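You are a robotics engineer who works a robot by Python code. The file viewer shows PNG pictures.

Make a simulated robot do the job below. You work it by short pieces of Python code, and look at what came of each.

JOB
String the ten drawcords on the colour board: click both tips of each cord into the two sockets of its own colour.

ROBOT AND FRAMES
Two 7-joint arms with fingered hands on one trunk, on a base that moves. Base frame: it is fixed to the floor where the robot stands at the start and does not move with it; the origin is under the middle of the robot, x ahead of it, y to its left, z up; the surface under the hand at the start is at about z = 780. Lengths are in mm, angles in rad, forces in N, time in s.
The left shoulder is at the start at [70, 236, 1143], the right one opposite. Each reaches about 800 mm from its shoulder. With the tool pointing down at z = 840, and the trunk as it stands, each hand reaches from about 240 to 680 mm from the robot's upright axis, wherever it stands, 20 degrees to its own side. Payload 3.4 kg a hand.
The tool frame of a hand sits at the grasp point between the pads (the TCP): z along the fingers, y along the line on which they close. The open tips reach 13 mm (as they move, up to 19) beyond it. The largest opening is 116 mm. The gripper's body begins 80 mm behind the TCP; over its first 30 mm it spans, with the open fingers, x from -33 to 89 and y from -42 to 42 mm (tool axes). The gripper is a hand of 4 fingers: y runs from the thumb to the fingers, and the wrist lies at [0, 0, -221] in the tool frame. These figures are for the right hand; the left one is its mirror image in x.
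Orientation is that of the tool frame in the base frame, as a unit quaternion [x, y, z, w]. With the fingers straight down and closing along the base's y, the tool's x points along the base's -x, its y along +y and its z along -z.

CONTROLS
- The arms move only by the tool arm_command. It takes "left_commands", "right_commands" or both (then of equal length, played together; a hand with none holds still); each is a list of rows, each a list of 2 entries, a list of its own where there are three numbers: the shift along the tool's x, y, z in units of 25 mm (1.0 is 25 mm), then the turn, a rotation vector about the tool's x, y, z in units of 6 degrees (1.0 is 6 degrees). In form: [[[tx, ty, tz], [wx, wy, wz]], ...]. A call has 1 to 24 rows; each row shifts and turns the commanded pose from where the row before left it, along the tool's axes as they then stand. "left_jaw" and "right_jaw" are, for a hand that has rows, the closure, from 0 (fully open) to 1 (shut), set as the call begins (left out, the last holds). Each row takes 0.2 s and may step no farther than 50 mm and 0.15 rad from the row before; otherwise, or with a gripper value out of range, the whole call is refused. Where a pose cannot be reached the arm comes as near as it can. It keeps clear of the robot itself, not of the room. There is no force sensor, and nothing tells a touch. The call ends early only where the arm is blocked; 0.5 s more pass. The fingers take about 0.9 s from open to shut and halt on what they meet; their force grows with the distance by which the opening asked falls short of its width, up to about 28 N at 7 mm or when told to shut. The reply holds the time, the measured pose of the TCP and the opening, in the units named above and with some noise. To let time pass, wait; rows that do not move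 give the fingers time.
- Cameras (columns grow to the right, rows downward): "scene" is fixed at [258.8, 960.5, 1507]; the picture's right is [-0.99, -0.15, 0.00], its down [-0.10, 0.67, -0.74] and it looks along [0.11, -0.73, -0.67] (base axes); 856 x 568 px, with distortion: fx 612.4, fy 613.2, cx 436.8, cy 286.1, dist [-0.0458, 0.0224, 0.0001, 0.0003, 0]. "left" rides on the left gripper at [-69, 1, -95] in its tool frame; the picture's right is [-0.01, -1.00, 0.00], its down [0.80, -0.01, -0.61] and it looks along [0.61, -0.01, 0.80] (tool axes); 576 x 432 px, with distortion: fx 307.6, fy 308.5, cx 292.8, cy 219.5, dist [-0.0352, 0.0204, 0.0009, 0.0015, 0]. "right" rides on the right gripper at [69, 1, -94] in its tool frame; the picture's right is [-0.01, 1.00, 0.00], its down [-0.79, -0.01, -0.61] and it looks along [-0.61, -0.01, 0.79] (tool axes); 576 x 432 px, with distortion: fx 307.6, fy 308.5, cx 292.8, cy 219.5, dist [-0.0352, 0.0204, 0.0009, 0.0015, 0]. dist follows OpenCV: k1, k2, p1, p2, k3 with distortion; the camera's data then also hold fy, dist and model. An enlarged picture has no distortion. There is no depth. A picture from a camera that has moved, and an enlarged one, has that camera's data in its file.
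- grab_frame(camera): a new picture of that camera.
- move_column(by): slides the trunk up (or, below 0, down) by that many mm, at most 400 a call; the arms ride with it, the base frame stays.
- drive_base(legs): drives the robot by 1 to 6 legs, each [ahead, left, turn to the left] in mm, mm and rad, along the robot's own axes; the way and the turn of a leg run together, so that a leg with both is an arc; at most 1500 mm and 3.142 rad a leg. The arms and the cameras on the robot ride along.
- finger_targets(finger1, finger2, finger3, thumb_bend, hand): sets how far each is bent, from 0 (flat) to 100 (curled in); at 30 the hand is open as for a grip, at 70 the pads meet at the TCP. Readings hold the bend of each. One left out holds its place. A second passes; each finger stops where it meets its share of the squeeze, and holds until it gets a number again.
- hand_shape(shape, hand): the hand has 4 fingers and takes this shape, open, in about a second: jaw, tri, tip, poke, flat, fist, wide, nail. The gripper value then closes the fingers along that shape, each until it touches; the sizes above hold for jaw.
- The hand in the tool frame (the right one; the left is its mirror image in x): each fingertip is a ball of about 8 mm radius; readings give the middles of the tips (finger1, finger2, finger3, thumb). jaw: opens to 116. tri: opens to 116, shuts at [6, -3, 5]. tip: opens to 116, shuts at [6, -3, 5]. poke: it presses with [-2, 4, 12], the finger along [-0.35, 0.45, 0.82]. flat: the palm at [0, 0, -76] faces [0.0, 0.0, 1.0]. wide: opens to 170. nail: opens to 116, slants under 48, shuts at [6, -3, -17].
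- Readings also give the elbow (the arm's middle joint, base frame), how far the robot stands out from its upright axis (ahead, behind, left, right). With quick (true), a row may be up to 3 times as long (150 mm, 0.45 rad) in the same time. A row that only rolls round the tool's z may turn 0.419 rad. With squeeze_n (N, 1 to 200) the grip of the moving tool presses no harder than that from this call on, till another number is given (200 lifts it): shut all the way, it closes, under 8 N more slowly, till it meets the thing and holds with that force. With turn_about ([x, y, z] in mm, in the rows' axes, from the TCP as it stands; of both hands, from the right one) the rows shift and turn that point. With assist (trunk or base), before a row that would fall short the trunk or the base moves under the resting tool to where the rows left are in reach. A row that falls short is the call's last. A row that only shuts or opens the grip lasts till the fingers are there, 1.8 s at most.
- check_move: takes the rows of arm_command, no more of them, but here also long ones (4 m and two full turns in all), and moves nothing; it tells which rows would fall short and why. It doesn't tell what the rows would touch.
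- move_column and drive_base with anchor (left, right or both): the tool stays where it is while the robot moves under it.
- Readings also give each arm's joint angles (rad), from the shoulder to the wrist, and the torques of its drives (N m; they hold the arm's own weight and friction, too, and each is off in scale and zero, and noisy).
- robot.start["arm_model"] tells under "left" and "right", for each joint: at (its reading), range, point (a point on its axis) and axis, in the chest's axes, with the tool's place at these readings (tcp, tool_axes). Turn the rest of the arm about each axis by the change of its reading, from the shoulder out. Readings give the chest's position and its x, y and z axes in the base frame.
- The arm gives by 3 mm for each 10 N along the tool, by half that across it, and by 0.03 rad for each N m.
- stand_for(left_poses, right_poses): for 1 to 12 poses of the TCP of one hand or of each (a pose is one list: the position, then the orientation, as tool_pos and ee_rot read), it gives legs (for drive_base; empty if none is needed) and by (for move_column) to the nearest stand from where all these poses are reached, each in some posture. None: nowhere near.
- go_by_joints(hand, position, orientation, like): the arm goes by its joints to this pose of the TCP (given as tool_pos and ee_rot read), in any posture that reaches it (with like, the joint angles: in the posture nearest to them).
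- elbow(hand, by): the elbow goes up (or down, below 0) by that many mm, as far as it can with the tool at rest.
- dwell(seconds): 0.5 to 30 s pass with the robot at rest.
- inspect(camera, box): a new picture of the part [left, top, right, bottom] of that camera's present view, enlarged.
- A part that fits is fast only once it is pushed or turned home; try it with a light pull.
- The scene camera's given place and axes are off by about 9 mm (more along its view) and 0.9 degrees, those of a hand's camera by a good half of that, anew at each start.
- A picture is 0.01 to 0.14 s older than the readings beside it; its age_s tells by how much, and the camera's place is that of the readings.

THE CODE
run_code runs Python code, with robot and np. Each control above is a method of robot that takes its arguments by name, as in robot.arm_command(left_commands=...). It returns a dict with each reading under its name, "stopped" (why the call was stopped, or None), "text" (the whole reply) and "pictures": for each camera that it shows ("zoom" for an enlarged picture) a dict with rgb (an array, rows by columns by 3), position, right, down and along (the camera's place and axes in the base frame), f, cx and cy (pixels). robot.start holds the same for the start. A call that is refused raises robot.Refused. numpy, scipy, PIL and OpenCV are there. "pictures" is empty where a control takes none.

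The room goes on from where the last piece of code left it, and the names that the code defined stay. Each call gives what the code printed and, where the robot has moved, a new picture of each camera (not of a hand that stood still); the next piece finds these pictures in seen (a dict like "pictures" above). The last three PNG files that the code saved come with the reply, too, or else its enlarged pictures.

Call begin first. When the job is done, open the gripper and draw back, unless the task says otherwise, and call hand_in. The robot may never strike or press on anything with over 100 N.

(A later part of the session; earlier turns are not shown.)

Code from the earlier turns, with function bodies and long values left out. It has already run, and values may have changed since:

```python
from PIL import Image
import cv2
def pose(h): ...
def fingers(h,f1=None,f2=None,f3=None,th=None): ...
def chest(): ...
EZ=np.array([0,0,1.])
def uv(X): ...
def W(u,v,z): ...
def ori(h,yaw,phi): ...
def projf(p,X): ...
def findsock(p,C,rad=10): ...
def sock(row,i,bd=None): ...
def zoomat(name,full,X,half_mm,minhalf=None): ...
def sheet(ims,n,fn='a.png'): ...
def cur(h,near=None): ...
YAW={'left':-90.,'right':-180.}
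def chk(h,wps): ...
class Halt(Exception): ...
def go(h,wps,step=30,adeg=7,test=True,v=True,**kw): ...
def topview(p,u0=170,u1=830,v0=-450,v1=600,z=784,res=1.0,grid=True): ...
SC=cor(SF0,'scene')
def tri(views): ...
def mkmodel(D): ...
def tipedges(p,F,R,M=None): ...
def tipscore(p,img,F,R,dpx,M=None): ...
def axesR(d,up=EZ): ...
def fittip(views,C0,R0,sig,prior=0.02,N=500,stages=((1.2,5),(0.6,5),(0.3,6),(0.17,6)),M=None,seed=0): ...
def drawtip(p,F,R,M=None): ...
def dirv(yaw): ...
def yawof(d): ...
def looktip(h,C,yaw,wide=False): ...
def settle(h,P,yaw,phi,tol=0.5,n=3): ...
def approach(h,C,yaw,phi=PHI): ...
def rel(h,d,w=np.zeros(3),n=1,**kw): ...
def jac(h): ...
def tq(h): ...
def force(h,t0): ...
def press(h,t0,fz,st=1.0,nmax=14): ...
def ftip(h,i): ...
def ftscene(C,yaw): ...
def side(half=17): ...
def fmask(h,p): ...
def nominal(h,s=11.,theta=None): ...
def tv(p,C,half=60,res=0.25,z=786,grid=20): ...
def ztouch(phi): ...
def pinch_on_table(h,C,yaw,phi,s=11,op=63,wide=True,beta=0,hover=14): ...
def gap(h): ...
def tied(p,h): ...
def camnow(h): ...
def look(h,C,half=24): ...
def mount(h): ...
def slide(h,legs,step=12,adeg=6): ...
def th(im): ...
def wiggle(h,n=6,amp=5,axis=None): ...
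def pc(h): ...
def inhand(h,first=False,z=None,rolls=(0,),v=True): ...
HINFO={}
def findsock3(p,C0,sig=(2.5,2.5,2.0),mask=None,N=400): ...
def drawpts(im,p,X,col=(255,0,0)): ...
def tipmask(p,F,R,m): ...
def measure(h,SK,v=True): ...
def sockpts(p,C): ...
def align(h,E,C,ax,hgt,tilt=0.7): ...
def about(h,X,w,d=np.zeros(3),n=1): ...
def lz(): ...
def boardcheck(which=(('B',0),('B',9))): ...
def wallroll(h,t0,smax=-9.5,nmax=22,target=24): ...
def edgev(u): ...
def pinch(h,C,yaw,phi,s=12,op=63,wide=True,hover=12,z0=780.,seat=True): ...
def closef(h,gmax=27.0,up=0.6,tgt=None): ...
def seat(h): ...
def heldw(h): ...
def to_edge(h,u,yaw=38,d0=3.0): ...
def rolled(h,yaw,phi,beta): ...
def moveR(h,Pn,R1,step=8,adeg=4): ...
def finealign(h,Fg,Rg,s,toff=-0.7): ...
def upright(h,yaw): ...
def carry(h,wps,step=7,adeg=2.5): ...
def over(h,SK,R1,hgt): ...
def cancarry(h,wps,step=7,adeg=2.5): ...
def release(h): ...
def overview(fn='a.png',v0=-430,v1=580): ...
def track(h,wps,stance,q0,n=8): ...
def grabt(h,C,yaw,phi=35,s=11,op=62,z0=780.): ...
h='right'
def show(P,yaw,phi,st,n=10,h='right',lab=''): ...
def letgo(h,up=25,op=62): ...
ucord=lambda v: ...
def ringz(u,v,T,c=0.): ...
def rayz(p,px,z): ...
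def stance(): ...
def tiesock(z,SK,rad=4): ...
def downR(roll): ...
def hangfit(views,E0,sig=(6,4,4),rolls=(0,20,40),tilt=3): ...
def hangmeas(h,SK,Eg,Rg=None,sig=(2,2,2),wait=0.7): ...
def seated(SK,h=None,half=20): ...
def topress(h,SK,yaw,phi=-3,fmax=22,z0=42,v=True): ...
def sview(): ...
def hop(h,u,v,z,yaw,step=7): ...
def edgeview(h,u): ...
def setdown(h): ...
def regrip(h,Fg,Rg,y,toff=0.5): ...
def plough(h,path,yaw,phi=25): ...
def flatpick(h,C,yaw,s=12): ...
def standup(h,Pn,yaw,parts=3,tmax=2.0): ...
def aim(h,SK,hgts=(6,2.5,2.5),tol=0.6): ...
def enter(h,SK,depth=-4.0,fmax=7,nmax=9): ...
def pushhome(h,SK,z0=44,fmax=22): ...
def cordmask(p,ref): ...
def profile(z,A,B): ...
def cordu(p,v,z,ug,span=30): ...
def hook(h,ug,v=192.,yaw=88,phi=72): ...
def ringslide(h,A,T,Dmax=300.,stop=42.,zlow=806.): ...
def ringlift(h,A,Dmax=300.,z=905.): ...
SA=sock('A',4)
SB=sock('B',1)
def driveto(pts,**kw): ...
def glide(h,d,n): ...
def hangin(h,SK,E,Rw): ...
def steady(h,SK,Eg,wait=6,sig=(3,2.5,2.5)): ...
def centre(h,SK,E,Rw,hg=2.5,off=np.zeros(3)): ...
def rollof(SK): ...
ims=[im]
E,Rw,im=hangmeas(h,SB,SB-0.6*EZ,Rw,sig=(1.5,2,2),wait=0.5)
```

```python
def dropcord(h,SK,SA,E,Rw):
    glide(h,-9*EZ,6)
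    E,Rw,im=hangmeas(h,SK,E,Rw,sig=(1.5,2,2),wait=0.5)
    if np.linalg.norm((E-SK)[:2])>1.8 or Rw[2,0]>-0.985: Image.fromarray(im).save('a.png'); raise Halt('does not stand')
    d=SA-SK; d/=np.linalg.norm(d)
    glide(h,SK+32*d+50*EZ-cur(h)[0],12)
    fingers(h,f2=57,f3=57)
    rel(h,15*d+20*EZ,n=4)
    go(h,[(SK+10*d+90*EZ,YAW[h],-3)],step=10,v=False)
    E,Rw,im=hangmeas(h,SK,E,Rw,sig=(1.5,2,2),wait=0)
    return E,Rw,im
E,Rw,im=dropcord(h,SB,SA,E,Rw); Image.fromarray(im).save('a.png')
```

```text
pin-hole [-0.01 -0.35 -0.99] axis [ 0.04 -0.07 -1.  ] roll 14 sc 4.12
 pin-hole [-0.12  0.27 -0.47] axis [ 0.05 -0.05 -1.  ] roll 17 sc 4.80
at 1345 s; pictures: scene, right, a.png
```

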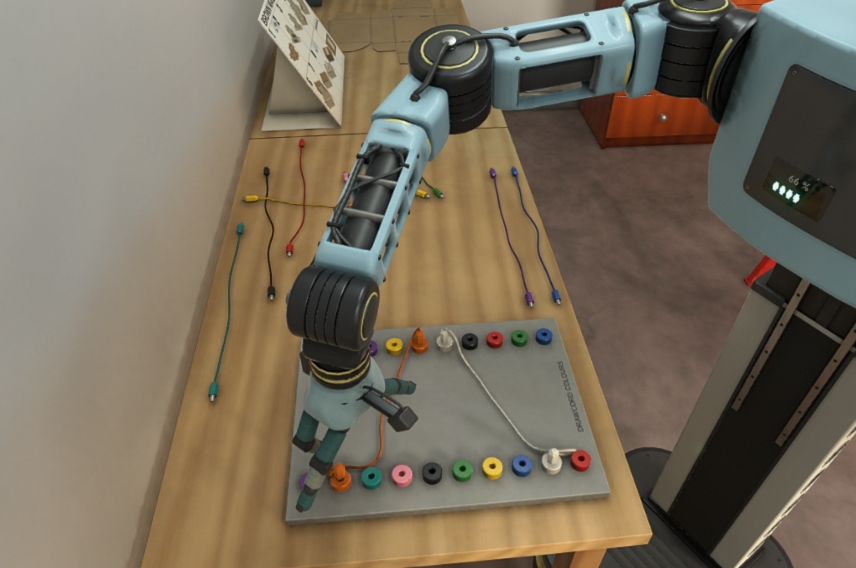

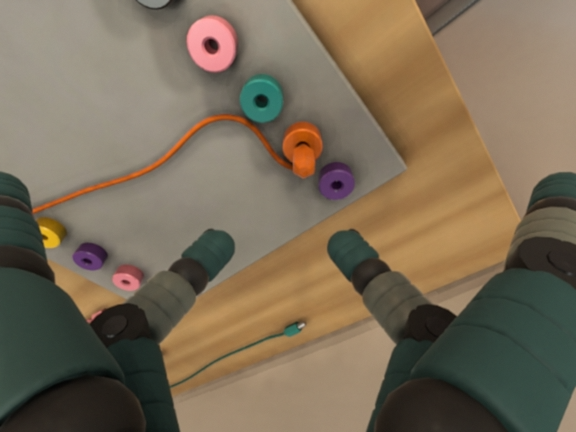

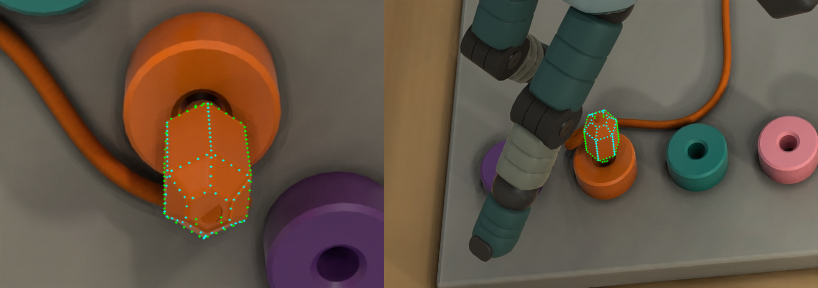

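```python
def pinchpush(h,SK,E,Rw):
    F=E-10*Rw[:,0]; G=F-15*Rw[:,0]
    fingers(h,f2=62.5,f3=62.5)
    P,R=pose(h); rel(h,G+32*EZ-(P+R@pc(h)),n=4)
    P,R=pose(h); z=look(h,SK+14*EZ,30); C,sc=findsock(z,SK,4)
    if np.linalg.norm(C-SK)>3.5: print('socket fit off',uv(C-SK)); C=SK
    G=G+(C-SK); G[:2]=(G[:2]+C[:2])/2
    rel(h,G-(P+R@pc(h)),n=6)
    closef(h,up=0,tgt=71); fingers(h,f2=74,f3=74); ims=[look(h,SK+14*EZ,28)['rgb']]
    if gap(h)<19: sheet(ims,1); raise Halt('missed the tip')
    t0=tq(h); log=[]; z0=cur(h)[0][2]
    for k in range(9):
        rel(h,-1.6*EZ); f=force(h,t0); log.append((cur(h)[0][2]-z0,-f[2]))
        if -f[2]>10 or log[-1][0]<-8: break
    print(' push',' '.join('%.1f/%.0f'%l for l in log),'gap %.1f'%gap(h))
    ims.append(look(h,SK+14*EZ,28)['rgb'])
    fingers(h,f2=63,f3=63)
    return ims
ims=pinchpush(h,SB,E,Rw)
log,i1=pushhome(h,SB,z0=40)
d1,i2=seated(SB,h)
sheet([cv2.resize(i,(384,288)) for i in ims+[i1,i2[:,-576:]]],4)
```

```text
closed 0 [-18.9  11.3   6.5 -18.9 -12.1   6.6]
 push -1.0/3 -3.7/4 -2.9/6 -3.1/7 -5.1/9 -5.8/11 gap 22.9
 press 40.1/-0 36.8/-1 35.3/3 34.5/6 35.0/10 31.7/7 30.1/9 29.7/13 30.2/18 30.4/20 29.4/22 gap 12.2
 shoulder-socket [ 0.24 -0.29 -1.13] axis [ 0.05 -0.02 -1.  ] sc 3.49
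at 1369 s; pictures: scene, right, a.png
```

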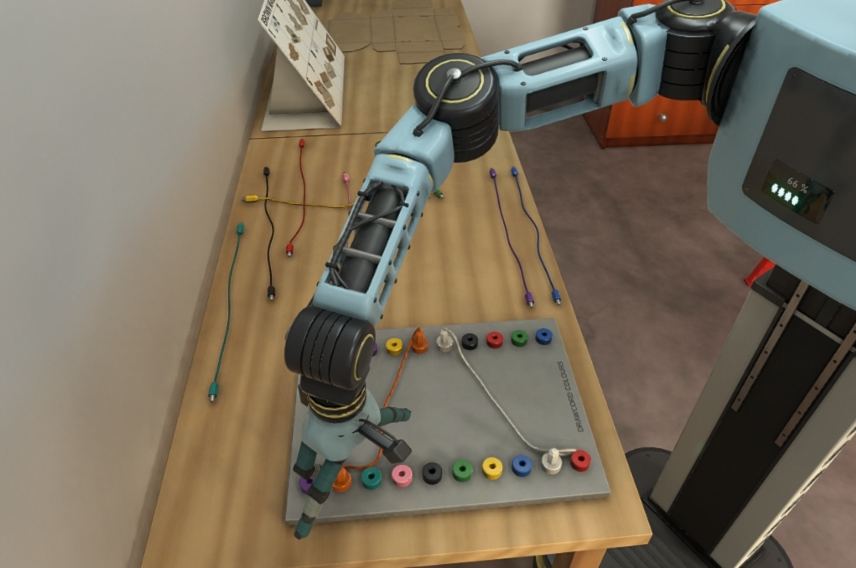

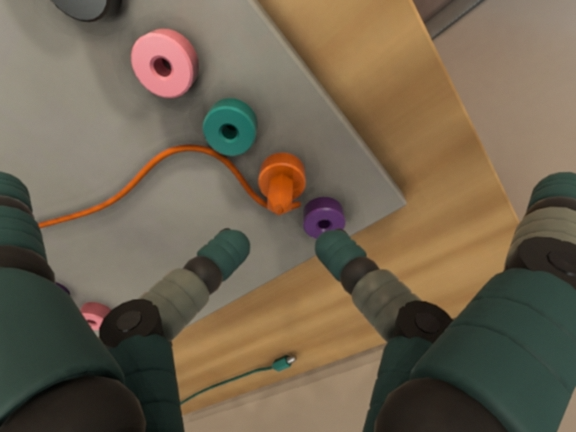

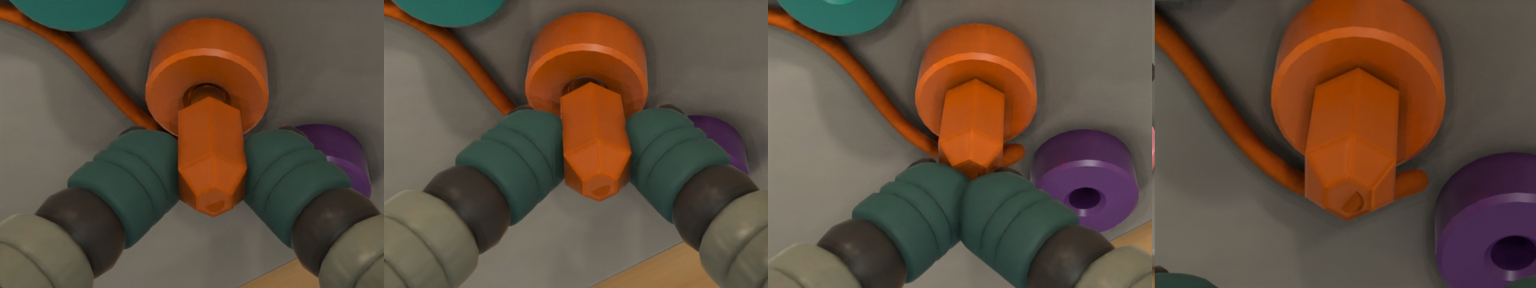

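```python
go(h,[(SB+W(-20,-30,110),130,5),(W(430,330,930),100,30)],v=False)
driveto([(-45,380,0),(-45,255),(0,255)])
SA=sock('A',2); SB=sock('B',0)
print(chest()[0])
for yw in (165,105,45):
    print(yw,chk(h,[(W(262,130,840),90,70),(W(262,146,786),90,80),(W(400,150,800),90,80),(W(500,165,815),yw,-8),(SA+30*EZ,yw,-8)]))
overview()
```

```text
 base -44 384 -0 pinch [342.59 101.44 931.46] q [ 1.36  1.57 -1.71  2.14  1.76 -0.87  0.76]
 base -43 251 0 pinch [341.3  -27.66 930.68] q [ 1.36  1.57 -1.71  2.14  1.76 -0.87  0.76]
 base -1 254 -0 pinch [382.97 -25.77 930.66] q [ 1.36  1.57 -1.71  2.15  1.76 -0.87  0.76]
[ -63.1  246.6 1239.5]
165 (True, 'every row is in reach')
105 (True, 'every row is in reach')
45 (False, 'right hand would fall short: row 17 (row 17: the arm is stretched; short by 22.0 mm and 0.0 rad; the last pose is in reach with the trunk moved by -50.0 mm; with assist the robot looks for a place from which the rows are in reach)')
at 1377 s; pictures: scene, right, left, a.png
```

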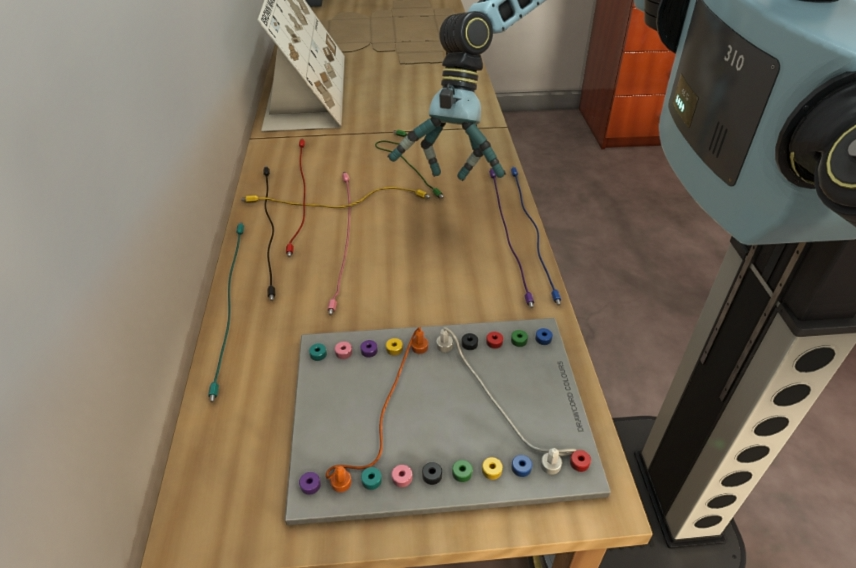

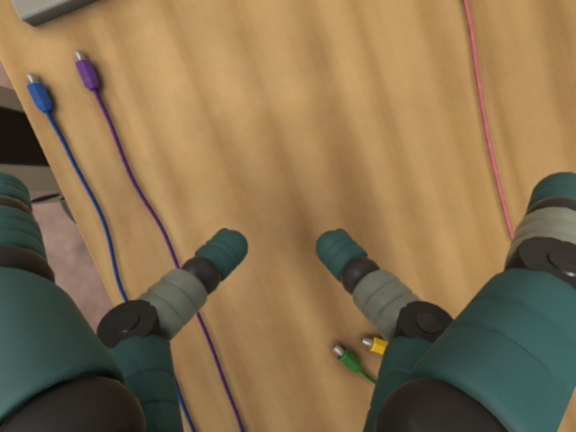

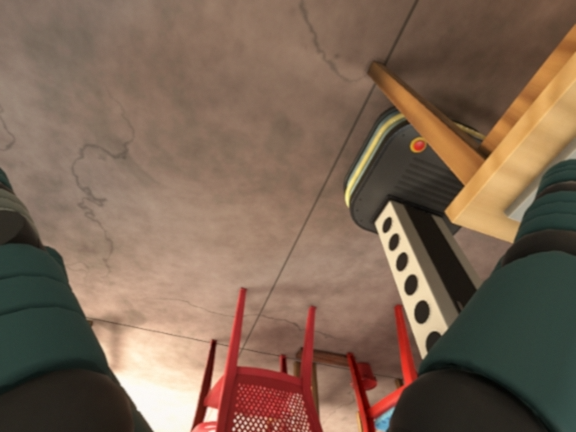

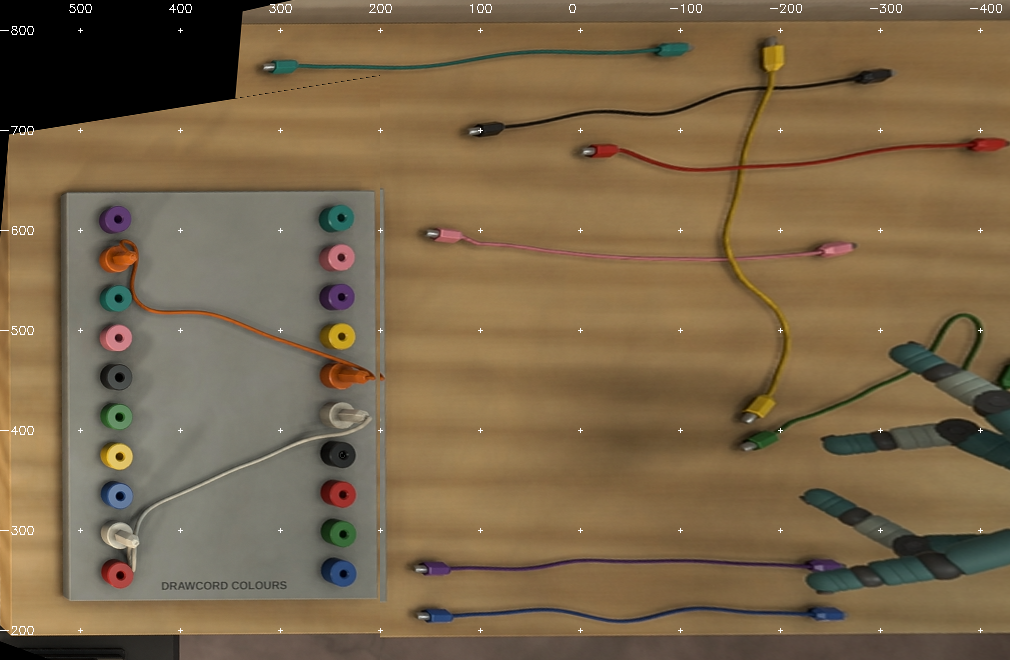

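```python
go(h,[(W(280,110,860),90,35)],v=False)
y,im=grabt(h,W(262,148,786),90,op=64)
slide(h,[(400,110,60),(440,150,58)])
letgo(h,up=35)
go(h,[(W(430,135,835),58,70)],v=False)
im=flatpick(h,W(440,150,786),58)
ims=standup(h,W(500,150,816),165,parts=3)
sheet([cv2.resize(i,(384,288)) for i in [im]+ims],4)
```

```text
tip front [262.92 158.26 784.07] yaw 87.5 pitch -0.7 roll -16.5 score 3.10
 tip front [263.24 159.44 785.59] yaw 88.9 pitch -0.7 roll 3.8 score 4.49
 press 5 [263.65 146.77 789.82] [-1.42  0.65 -8.42]
 closed 0 [-18.4  10.    6.1 -18.5 -10.    6. ]
 slid [397.61 111.68 792.37] gap 20.9
 slid [441.66 150.25 793.4 ] gap 20.9
 tip front [447.65 159.66 785.17] yaw 57.3 pitch -1.7 roll -1.0 score 4.20
 tip front [449.73 161.09 784.29] yaw 57.0 pitch 2.1 roll -1.3 score 4.16
 press 4 [443.8  149.86 785.21] [ 1.83  0.86 -7.21]
 fine [-0.01  1.22] closed [-18.3  13.7   5.6 -19.6 -13.1   6.6] [ 1.28  0.94 -3.58]
 press 3 [442.78 151.01 785.61] [  3.49   3.65 -12.31]
 held: s -7.7 t 0.2 theta 80.8 side -1.9 roll 1.5 gap 27.2 clock 1404.4
 at [461.45 150.97 802.65] q [ 1.33  0.79 -2.26  1.56  0.38  0.38  1.83] gap 27.2
 held: s -7.3 t -0.2 theta 82.2 side -1.2 roll 1.6 gap 27.2 clock 1409.4
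 at [482.47 149.52 809.27] q [ 1.71  0.43 -2.56  1.57 -0.52  0.31  2.55] gap 27.2
 held: s -7.5 t -0.0 theta 81.6 side -0.7 roll 3.0 gap 27.2 clock 1414.3
Traceback (most recent call last):
  File "code144", line 7, in <module>
    ims=standup(h,W(500,150,816),165,parts=3)
  File "code126", line 14, in standup
    carry(h,[(Pk,Rk)],step=6,adeg=2)
    ~~~~~^^^^^^^^^^^^^^^^^^^^^^^^^^^
  File "code73", line 15, in carry
    if not t.startswith('every'): raise Halt(t)
                                  ^^^^^^^^^^^^^
Halt: right hand would fall short: row 8, 10 (row 8: joint 3, 7 at its end (1 is at the shoulder); short by 1.0 mm and 0.07 rad; another posture of the arm reaches the last pose; with assist the robot looks for a place from which the rows are in reach)
at 1414 s; pictures: scene, right, 2392_zoom.png, 2395_zoom.png, 2398_zoom.png
```

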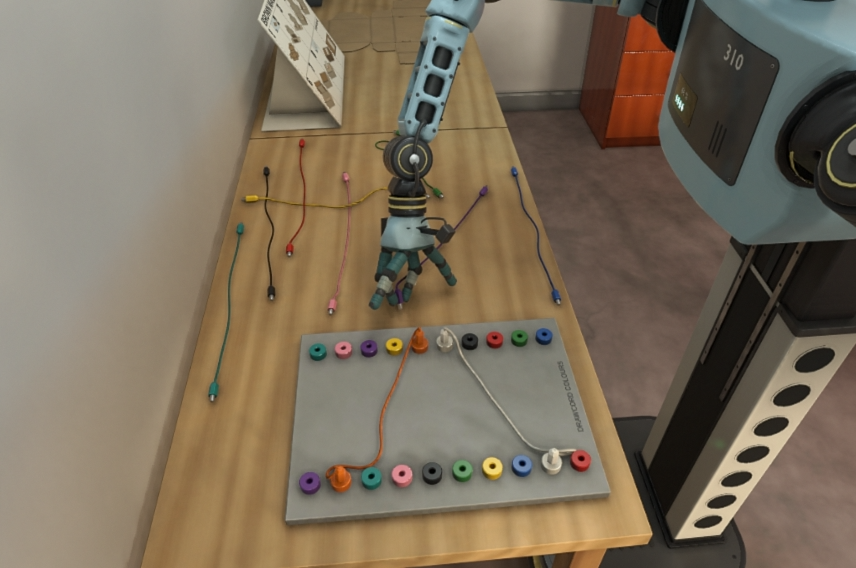

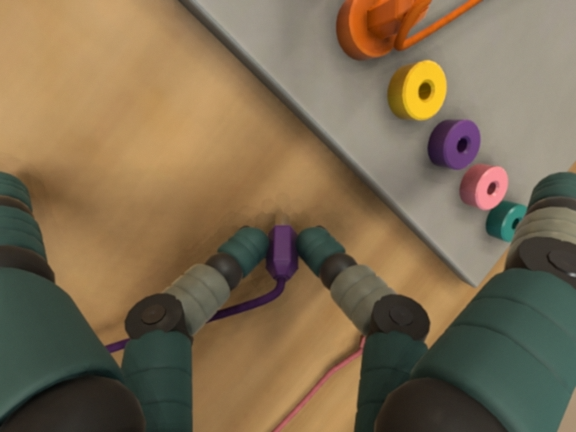

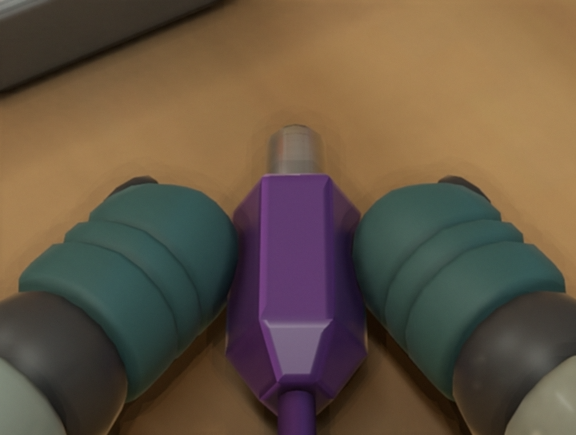

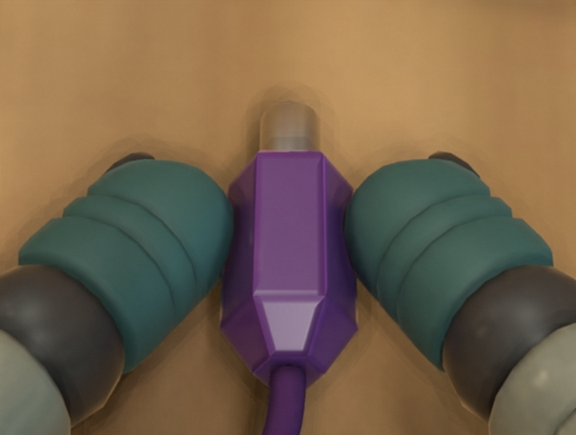

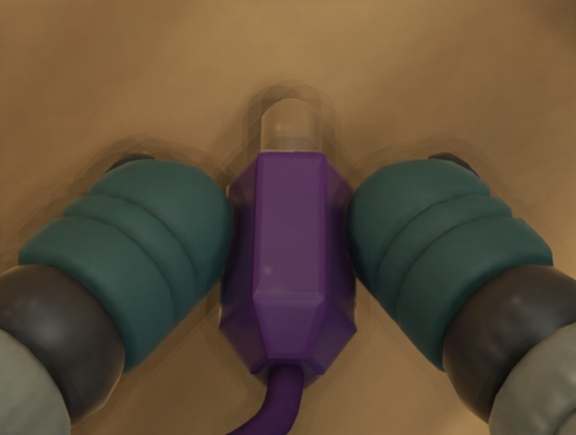

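```python
P0=cur(h)[0]; print(cur(h))
Pn=W(490,150,816); res=[]
for y1,f1 in [(105,60),(90,60),(75,55),(60,50),(45,60),(90,40),(60,30)]:
    for y2,f2 in [(y1,5),(45,10)]:
        for yw in (165,105):
            R1=upright(h,yw)
            t=cancarry(h,[(Pn,ori(h,y1,f1)),(Pn,ori(h,y2,f2)),(Pn,R1),(over(h,SA,R1,10),R1)])
            if t.startswith('every'): res.append((y1,f1,y2,f2,yw))
print(res)
```

```text
(array([430.6 , 264.05, 809.27]), np.float64(131.29368013421333), np.float64(18.659477467607484))
[(60, 50, 45, 10, 165), (60, 50, 45, 10, 105), (45, 60, 45, 5, 165), (45, 60, 45, 5, 105), (45, 60, 45, 10, 165), (45, 60, 45, 10, 105)]
at 1414 s; pictures: scene
```

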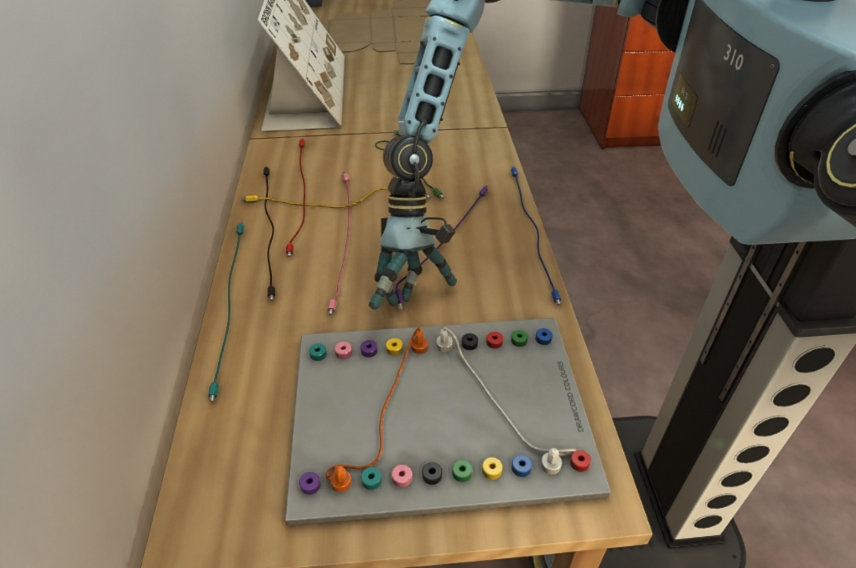

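```python
def viapath(h,wps,tmax=2.0):
    for Pn,R in wps:
        carry(h,[(Pn,R() if callable(R) else R)],step=6,adeg=2.2)
        F,Rw,im=inhand(h)
        if gap(h)<20 or abs(HINFO['t'])>tmax: Image.fromarray(im).save('a.png'); raise Halt('grip going')
    return im
Pn=W(490,120,812)
viapath(h,[(Pn,ori(h,45,60)),(Pn,ori(h,45,5)),(W(515,120,814),lambda:upright(h,165))]); YAW[h]=165
R1=upright(h,165)
carry(h,[(W(520,125,848),R1),(over(h,SA,R1,24),R1),(over(h,SA,R1,14),R1)],step=6,adeg=2)
BIAS=0.7
def aim(h,SK,hgts=(6,2.5,2.5,2.5),tol=0.6):
    "centre the held pin over the hole"
    a=dirv(cur(h,YAW[h])[1]); bias=BIAS*a+0.9*EZ
    for k,hg in enumerate(hgts):
        E,C,ax,im=measure(h,SK,v=False); e=E-C-bias
        print(' pin-hole',uv(e),'axis',uv(ax),'t %.1f s %.1f gap %.1f'%(HINFO['t'],HINFO['s'],gap(h)))
        if gap(h)<20: raise Halt('lost')
        if k>=2 and np.linalg.norm(e[:2])<tol: break
        align(h,E-bias,C,ax,hg)
    return e,im
def enter(h,SK,depth=-3.5,fmax=7,nmax=10):
    a=dirv(cur(h,YAW[h])[1]); bias=BIAS*a+0.9*EZ; t0=tq(h); ims=[]
    for k in range(nmax):
        rel(h,-1.2*EZ); f=force(h,t0)
        if k%2==0 and -f[2]<fmax: continue
        E,C,ax,im=measure(h,SK,v=False); e=E-C-bias; ims.append(im)
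        print(' pin-hole',uv(e),'axis',uv(ax),'fz %.1f t %.1f s %.1f roll %.0f gap %.1f'%(f[2],HINFO['t'],HINFO['s'],HINFO['roll'],gap(h)))
        if e[2]<depth or -f[2]>fmax or ax[2]>-0.99 or gap(h)<20: break
    return e,ax,ims
e,im=aim(h,SA)
e,ax,ims=enter(h,SA)
sheet([cv2.resize(i,(384,288)) for i in [im]+ims[-3:]],4)
```

```text
at [489.81 121.43 812.98] q [ 0.57  0.98 -1.33  1.74 -0.07 -0.07  2.58] gap 27.2
 held: s -8.2 t 0.7 theta 77.6 side -1.0 roll 2.8 gap 27.2 clock 1423.4
 at [488.42 122.17 813.25] q [ 1.51  0.44 -2.13  1.43  1.57 -0.89  1.8 ] gap 27.2
 held: s -8.7 t 1.6 theta 77.3 side -0.9 roll 5.8 gap 27.2 clock 1429.3
 at [514.43 118.9  813.08] q [ 1.52  0.45 -2.19  1.59  1.23 -0.92  0.04] gap 27.2
 held: s -9.0 t 2.1 theta 75.8 side -0.5 roll 7.7 gap 27.2 clock 1441.7
Traceback (most recent call last):
  File "code146", line 8, in <module>
    viapath(h,[(Pn,ori(h,45,60)),(Pn,ori(h,45,5)),(W(515,120,814),lambda:upright(h,165))]); YAW[h]=165
    ~~~~~~~^^^^^^^^^^^^^^^^^^^^^^^^^^^^^^^^^^^^^^^^^^^^^^^^^^^^^^^^^^^^^^^^^^^^^^^^^^^^^^^
  File "code146", line 5, in viapath
    if gap(h)<20 or abs(HINFO['t'])>tmax: Image.fromarray(im).save('a.png'); raise Halt('grip going')
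                                                                             ^^^^^^^^^^^^^^^^^^^^^^^^
Halt: grip going
at 1442 s; pictures: scene, right, a.png
```

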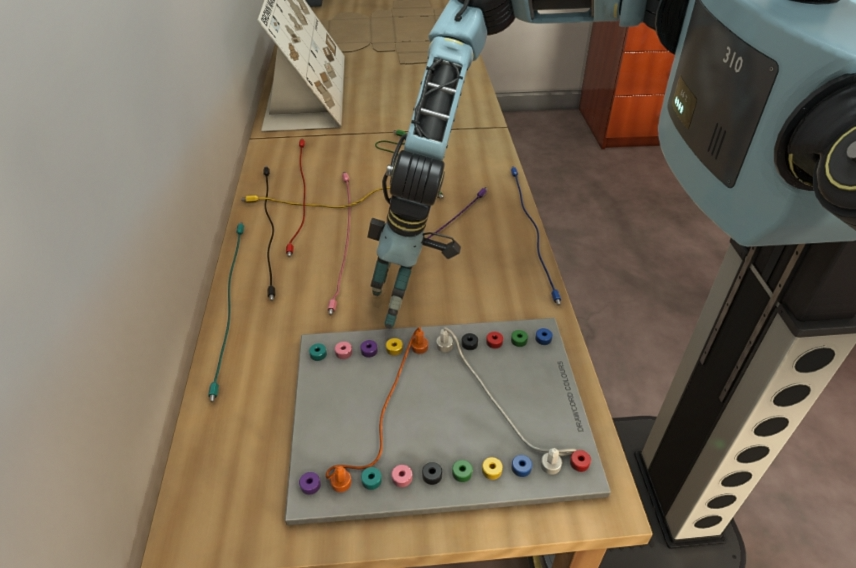

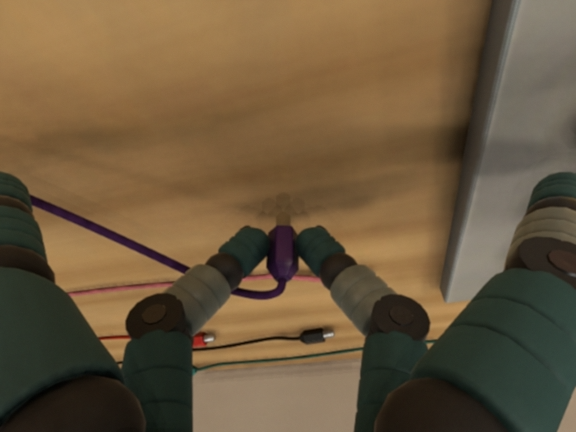

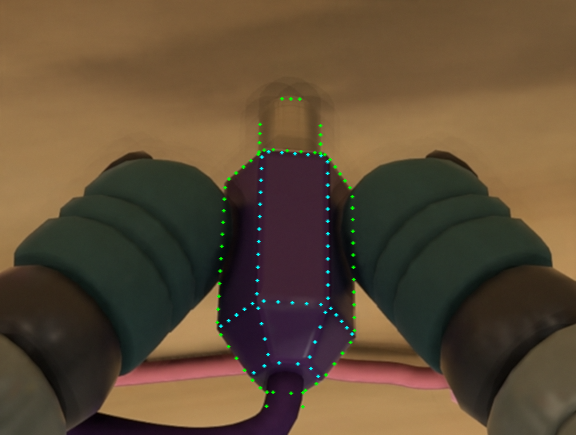

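```python
YAW[h]=165
BIAS=0.7
def aim(h,SK,hgts=(6,2.5,2.5,2.5),tol=0.6):
    "centre the held pin over the hole"
    a=dirv(cur(h,YAW[h])[1]); bias=BIAS*a+0.9*EZ
    for k,hg in enumerate(hgts):
        E,C,ax,im=measure(h,SK,v=False); e=E-C-bias
        print(' pin-hole',uv(e),'axis',uv(ax),'t %.1f s %.1f gap %.1f'%(HINFO['t'],HINFO['s'],gap(h)))
        if gap(h)<20: raise Halt('lost')
        if k>=2 and np.linalg.norm(e[:2])<tol: break
        align(h,E-bias,C,ax,hg)
    return e,im
def enter(h,SK,depth=-3.5,fmax=7,nmax=10):
    a=dirv(cur(h,YAW[h])[1]); bias=BIAS*a+0.9*EZ; t0=tq(h); ims=[]
    for k in range(nmax):
        rel(h,-1.2*EZ); f=force(h,t0)
        if k%2==0 and -f[2]<fmax: continue
        E,C,ax,im=measure(h,SK,v=False); e=E-C-bias; ims.append(im)
        print(' pin-hole',uv(e),'axis',uv(ax),'fz %.1f t %.1f s %.1f roll %.0f gap %.1f'%(f[2],HINFO['t'],HINFO['s'],HINFO['roll'],gap(h)))
        if e[2]<depth or -f[2]>fmax or ax[2]>-0.99 or gap(h)<20: break
    return e,ax,ims
R1=upright(h,165)
carry(h,[(W(520,125,846),R1),(over(h,SA,R1,22),R1),(over(h,SA,R1,12),R1)],step=6,adeg=2)
e,im=aim(h,SA)
e,ax,ims=enter(h,SA)
sheet([cv2.resize(i,(384,288)) for i in [im]+ims[-3:]],4)
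```

```text
at [530.56 248.19 840.71] q [ 1.47  0.09 -2.05  1.31  1.31 -1.06  0.07] gap 27.6
 pin-hole [-0.22  0.42 14.61] axis [ 0.08 -0.02 -1.  ] t 0.5 s -7.8 gap 27.6
 pin-hole [-0.23  0.65  6.11] axis [ 0.03 -0.01 -1.  ] t -0.3 s -7.1 gap 27.6
 pin-hole [ 1.25 -0.53  1.01] axis [ 0.01 -0.   -1.  ] t 0.5 s -7.6 gap 27.6
 pin-hole [-0.91 -0.72  2.75] axis [-0. -0. -1.] t 0.2 s -7.4 gap 27.6
 pin-hole [-0.29  0.74  1.28] axis [-0.01  0.01 -1.  ] fz -4.1 t 0.3 s -7.5 roll 13 gap 27.6
 pin-hole [-0.48  0.17 -1.87] axis [-0.14 -0.04 -0.99] fz -6.0 t 2.6 s -7.8 roll 23 gap 23.8
at 1455 s; pictures: scene, right, a.png
```

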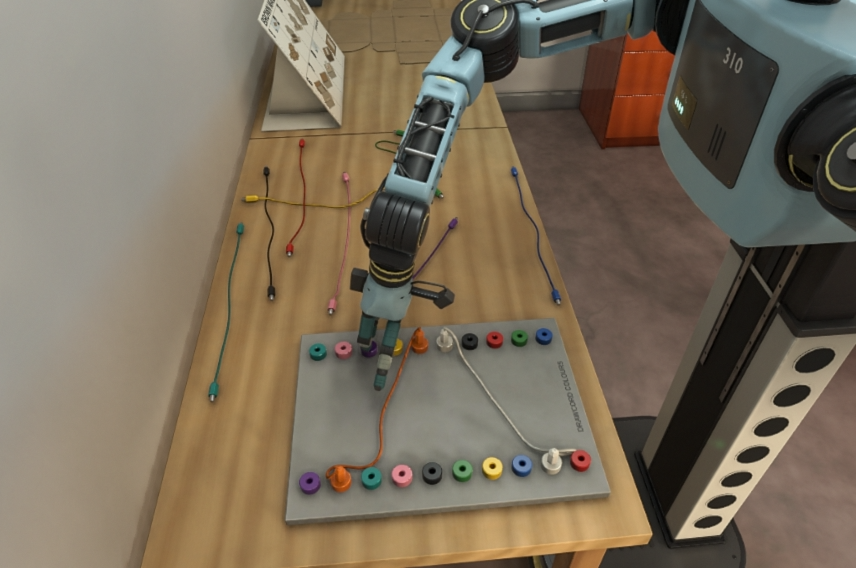

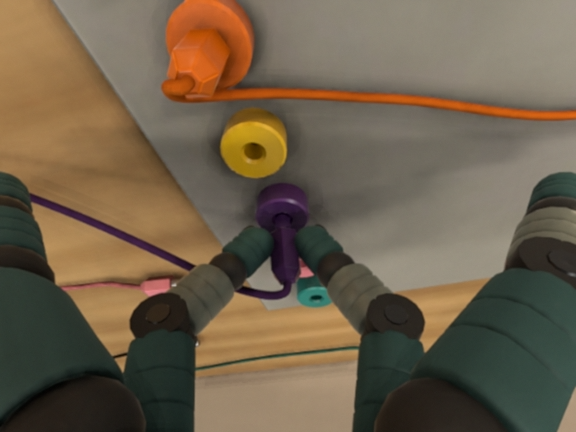

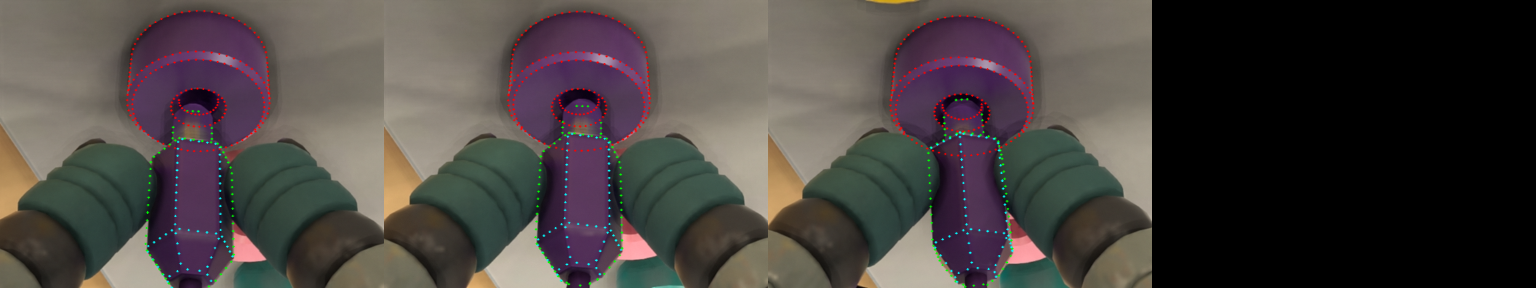

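```python
def enter(h,SK,depth=-3.5,fmax=9,nmax=10,t0=None):
    a=dirv(cur(h,YAW[h])[1]); bias=BIAS*a+0.9*EZ; t0=tq(h) if t0 is None else t0; ims=[]
    for k in range(nmax):
        f=force(h,t0); E,C,ax,im=measure(h,SK,v=False); e=E-C-bias; ims.append(im)
        print(' pin-hole',uv(e),'axis',uv(ax),'fz %.1f t %.1f s %.1f roll %.0f gap %.1f'%(f[2],HINFO['t'],HINFO['s'],HINFO['roll'],gap(h)))
        if (e[2]<depth and ax[2]<-0.995) or -f[2]>fmax or ax[2]>-0.96 or gap(h)<20: break
        d=-1.3*EZ
        if e[2]<0.3 and ax[2]>-0.998:
            d=0.8*(10-HINFO['s'])*np.array([ax[0],ax[1],0])
            if ax[2]<-0.995: d=d-1.0*EZ
        rel(h,d)
    return e,ax,ims
e,ax,ims=enter(h,SA,fmax=6)
sheet([cv2.resize(i,(384,288)) for i in ims[-4:]],4)
```

```text
pin-hole [-0.3   0.11 -2.06] axis [-0.14 -0.04 -0.99] fz 0.0 t 2.9 s -8.0 roll 23 gap 23.8
 pin-hole [-0.13  0.02 -2.78] axis [-0.12 -0.03 -0.99] fz 3.0 t 3.2 s -8.1 roll 23 gap 23.8
 pin-hole [-0.73  0.24 -2.07] axis [-0.01  0.   -1.  ] fz 4.6 t 3.0 s -8.2 roll 21 gap 24.8
 pin-hole [-0.63  0.18 -2.18] axis [ 0.01 -0.01 -1.  ] fz -0.6 t 3.0 s -7.7 roll 21 gap 24.8
 pin-hole [-0.59  0.18 -2.66] axis [ 0.03 -0.01 -1.  ] fz -0.9 t 3.0 s -7.4 roll 22 gap 24.8
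 pin-hole [-0.52  0.52 -3.56] axis [ 0.06 -0.01 -1.  ] fz -1.6 t 3.3 s -7.0 roll 21 gap 24.8
at 1458 s; pictures: scene, right, a.png
```

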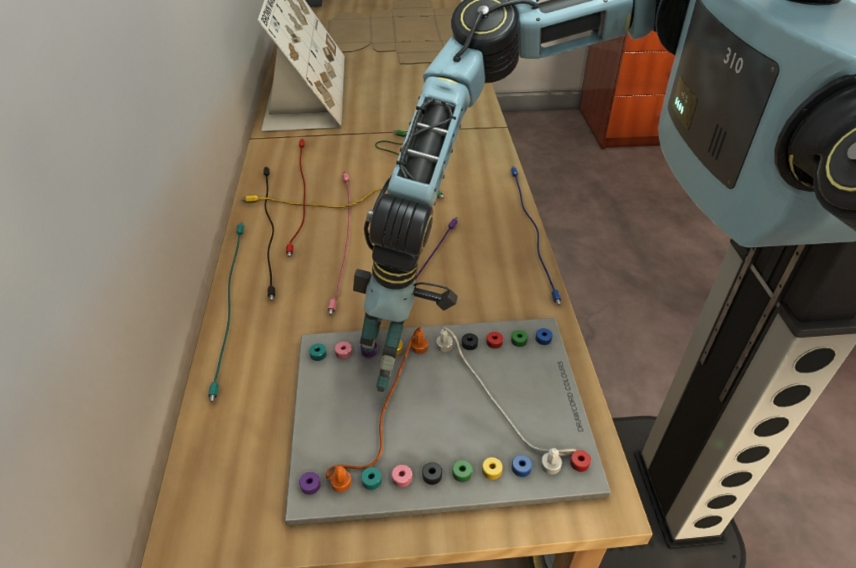

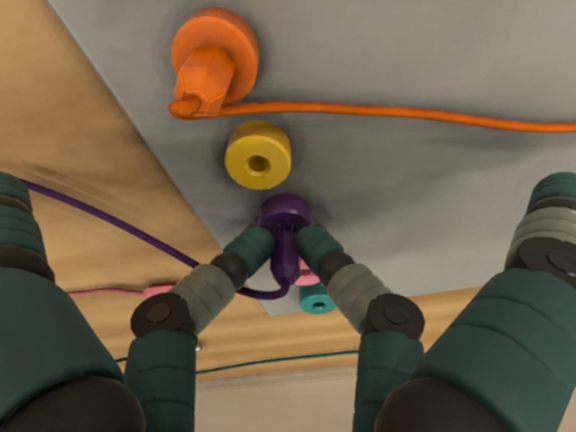

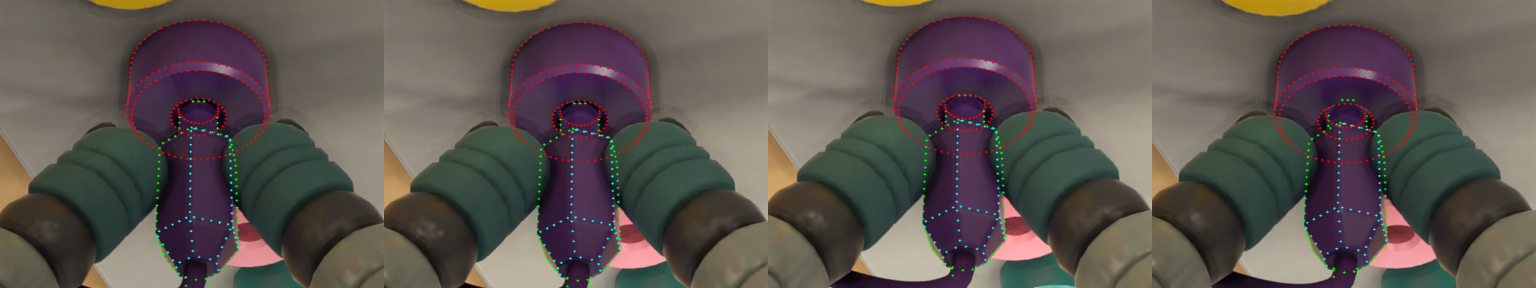

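```python
fingers(h,f2=63,f3=63)
log,i1=pushhome(h,SA,z0=42)
d1,i2=seated(SA,h)
go(h,[(SA+W(0,-20,90),150,0),(W(490,160,870),88,45)],v=False)
sheet([i1,i2[:,-576:]],2,'b.png')
overview()
```

```text
press 39.6/1 38.3/1 37.2/2 36.0/4 34.6/4 34.1/9 32.8/14 32.5/15 29.2/15 29.2/17 29.7/16 29.2/19 29.2/25 gap 12.8
 shoulder-socket [-0.05  0.03  1.24] axis [-0.   -0.01 -1.  ] sc 2.73
at 1476 s; pictures: scene, right, b.png, a.png
```

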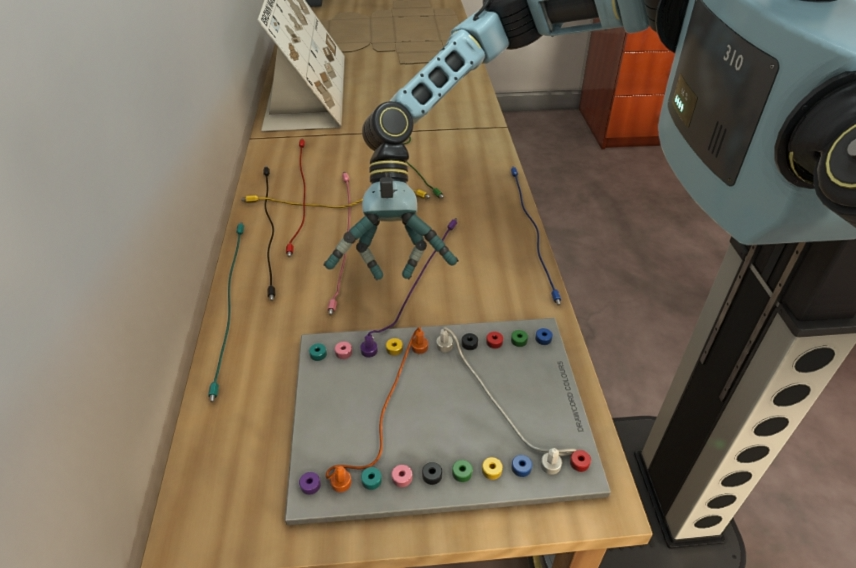

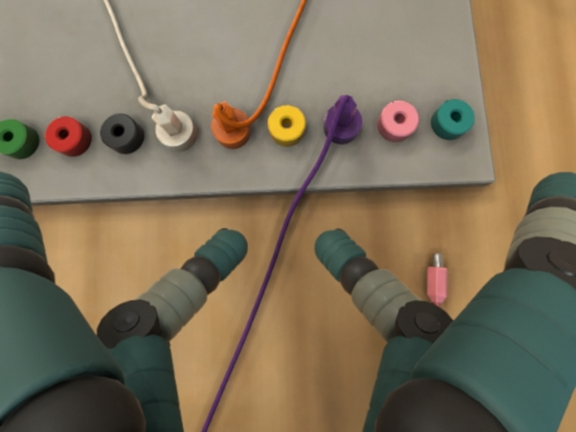

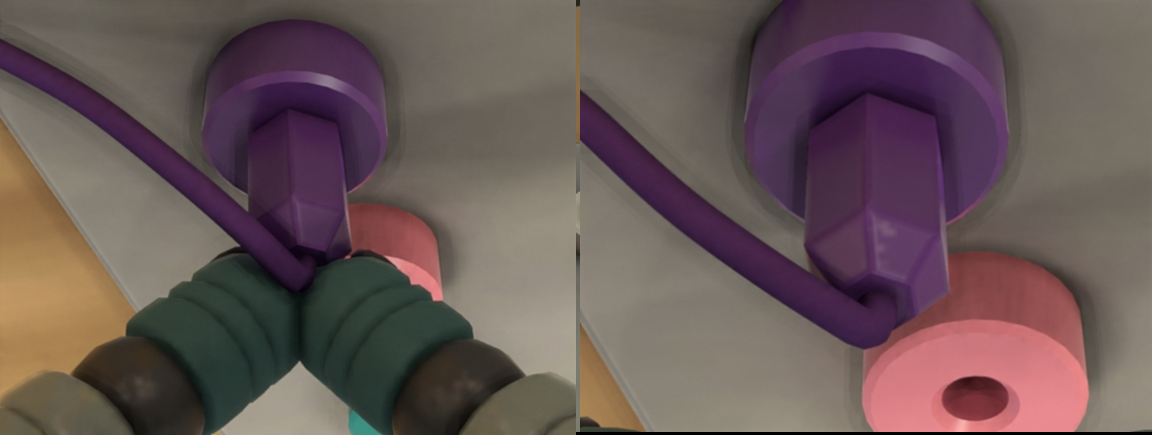

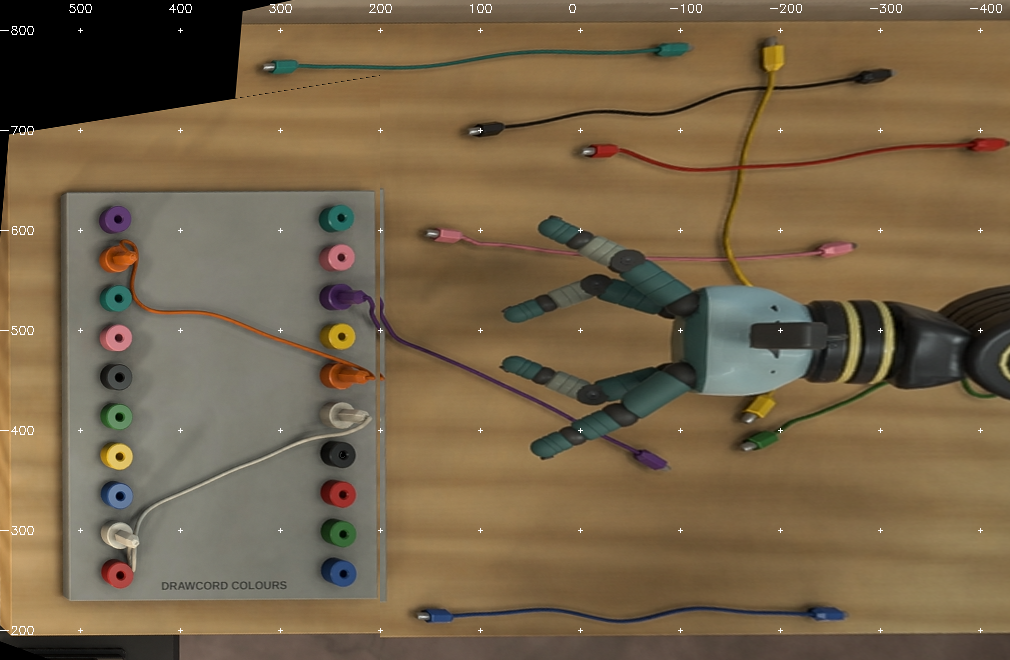

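```python
def small(ims,hh=288): return [cv2.resize(i,(int(i.shape[1]*hh/i.shape[0]),hh)) for i in ims]
ims=hook(h,497)
ims+=ringslide(h,SA,W(376,-58,780))
ims.append(ringlift(h,SA))
sheet(small(ims[1:]),5)
```

```text
cord at u 500.0 contrast 60
 press 6 [499.78 191.36 787.13] [-0.91 -1.28 -4.77]
 closed 1 [-19.4  11.6   4.4 -19.2  -2.7   4.6]
 gap 15.5
 gaps 15.2 15.2 L 344
right pinch [402.6   -9.65 905.82] err [0.76 0.   0.82] yaw 62.9 phi 14.7 q [ 1.25  1.31 -1.6   2.1   1.4  -1.07  1.26] elb [ 163. -240. 1209.]
at 1501 s; pictures: scene, right, a.png
```

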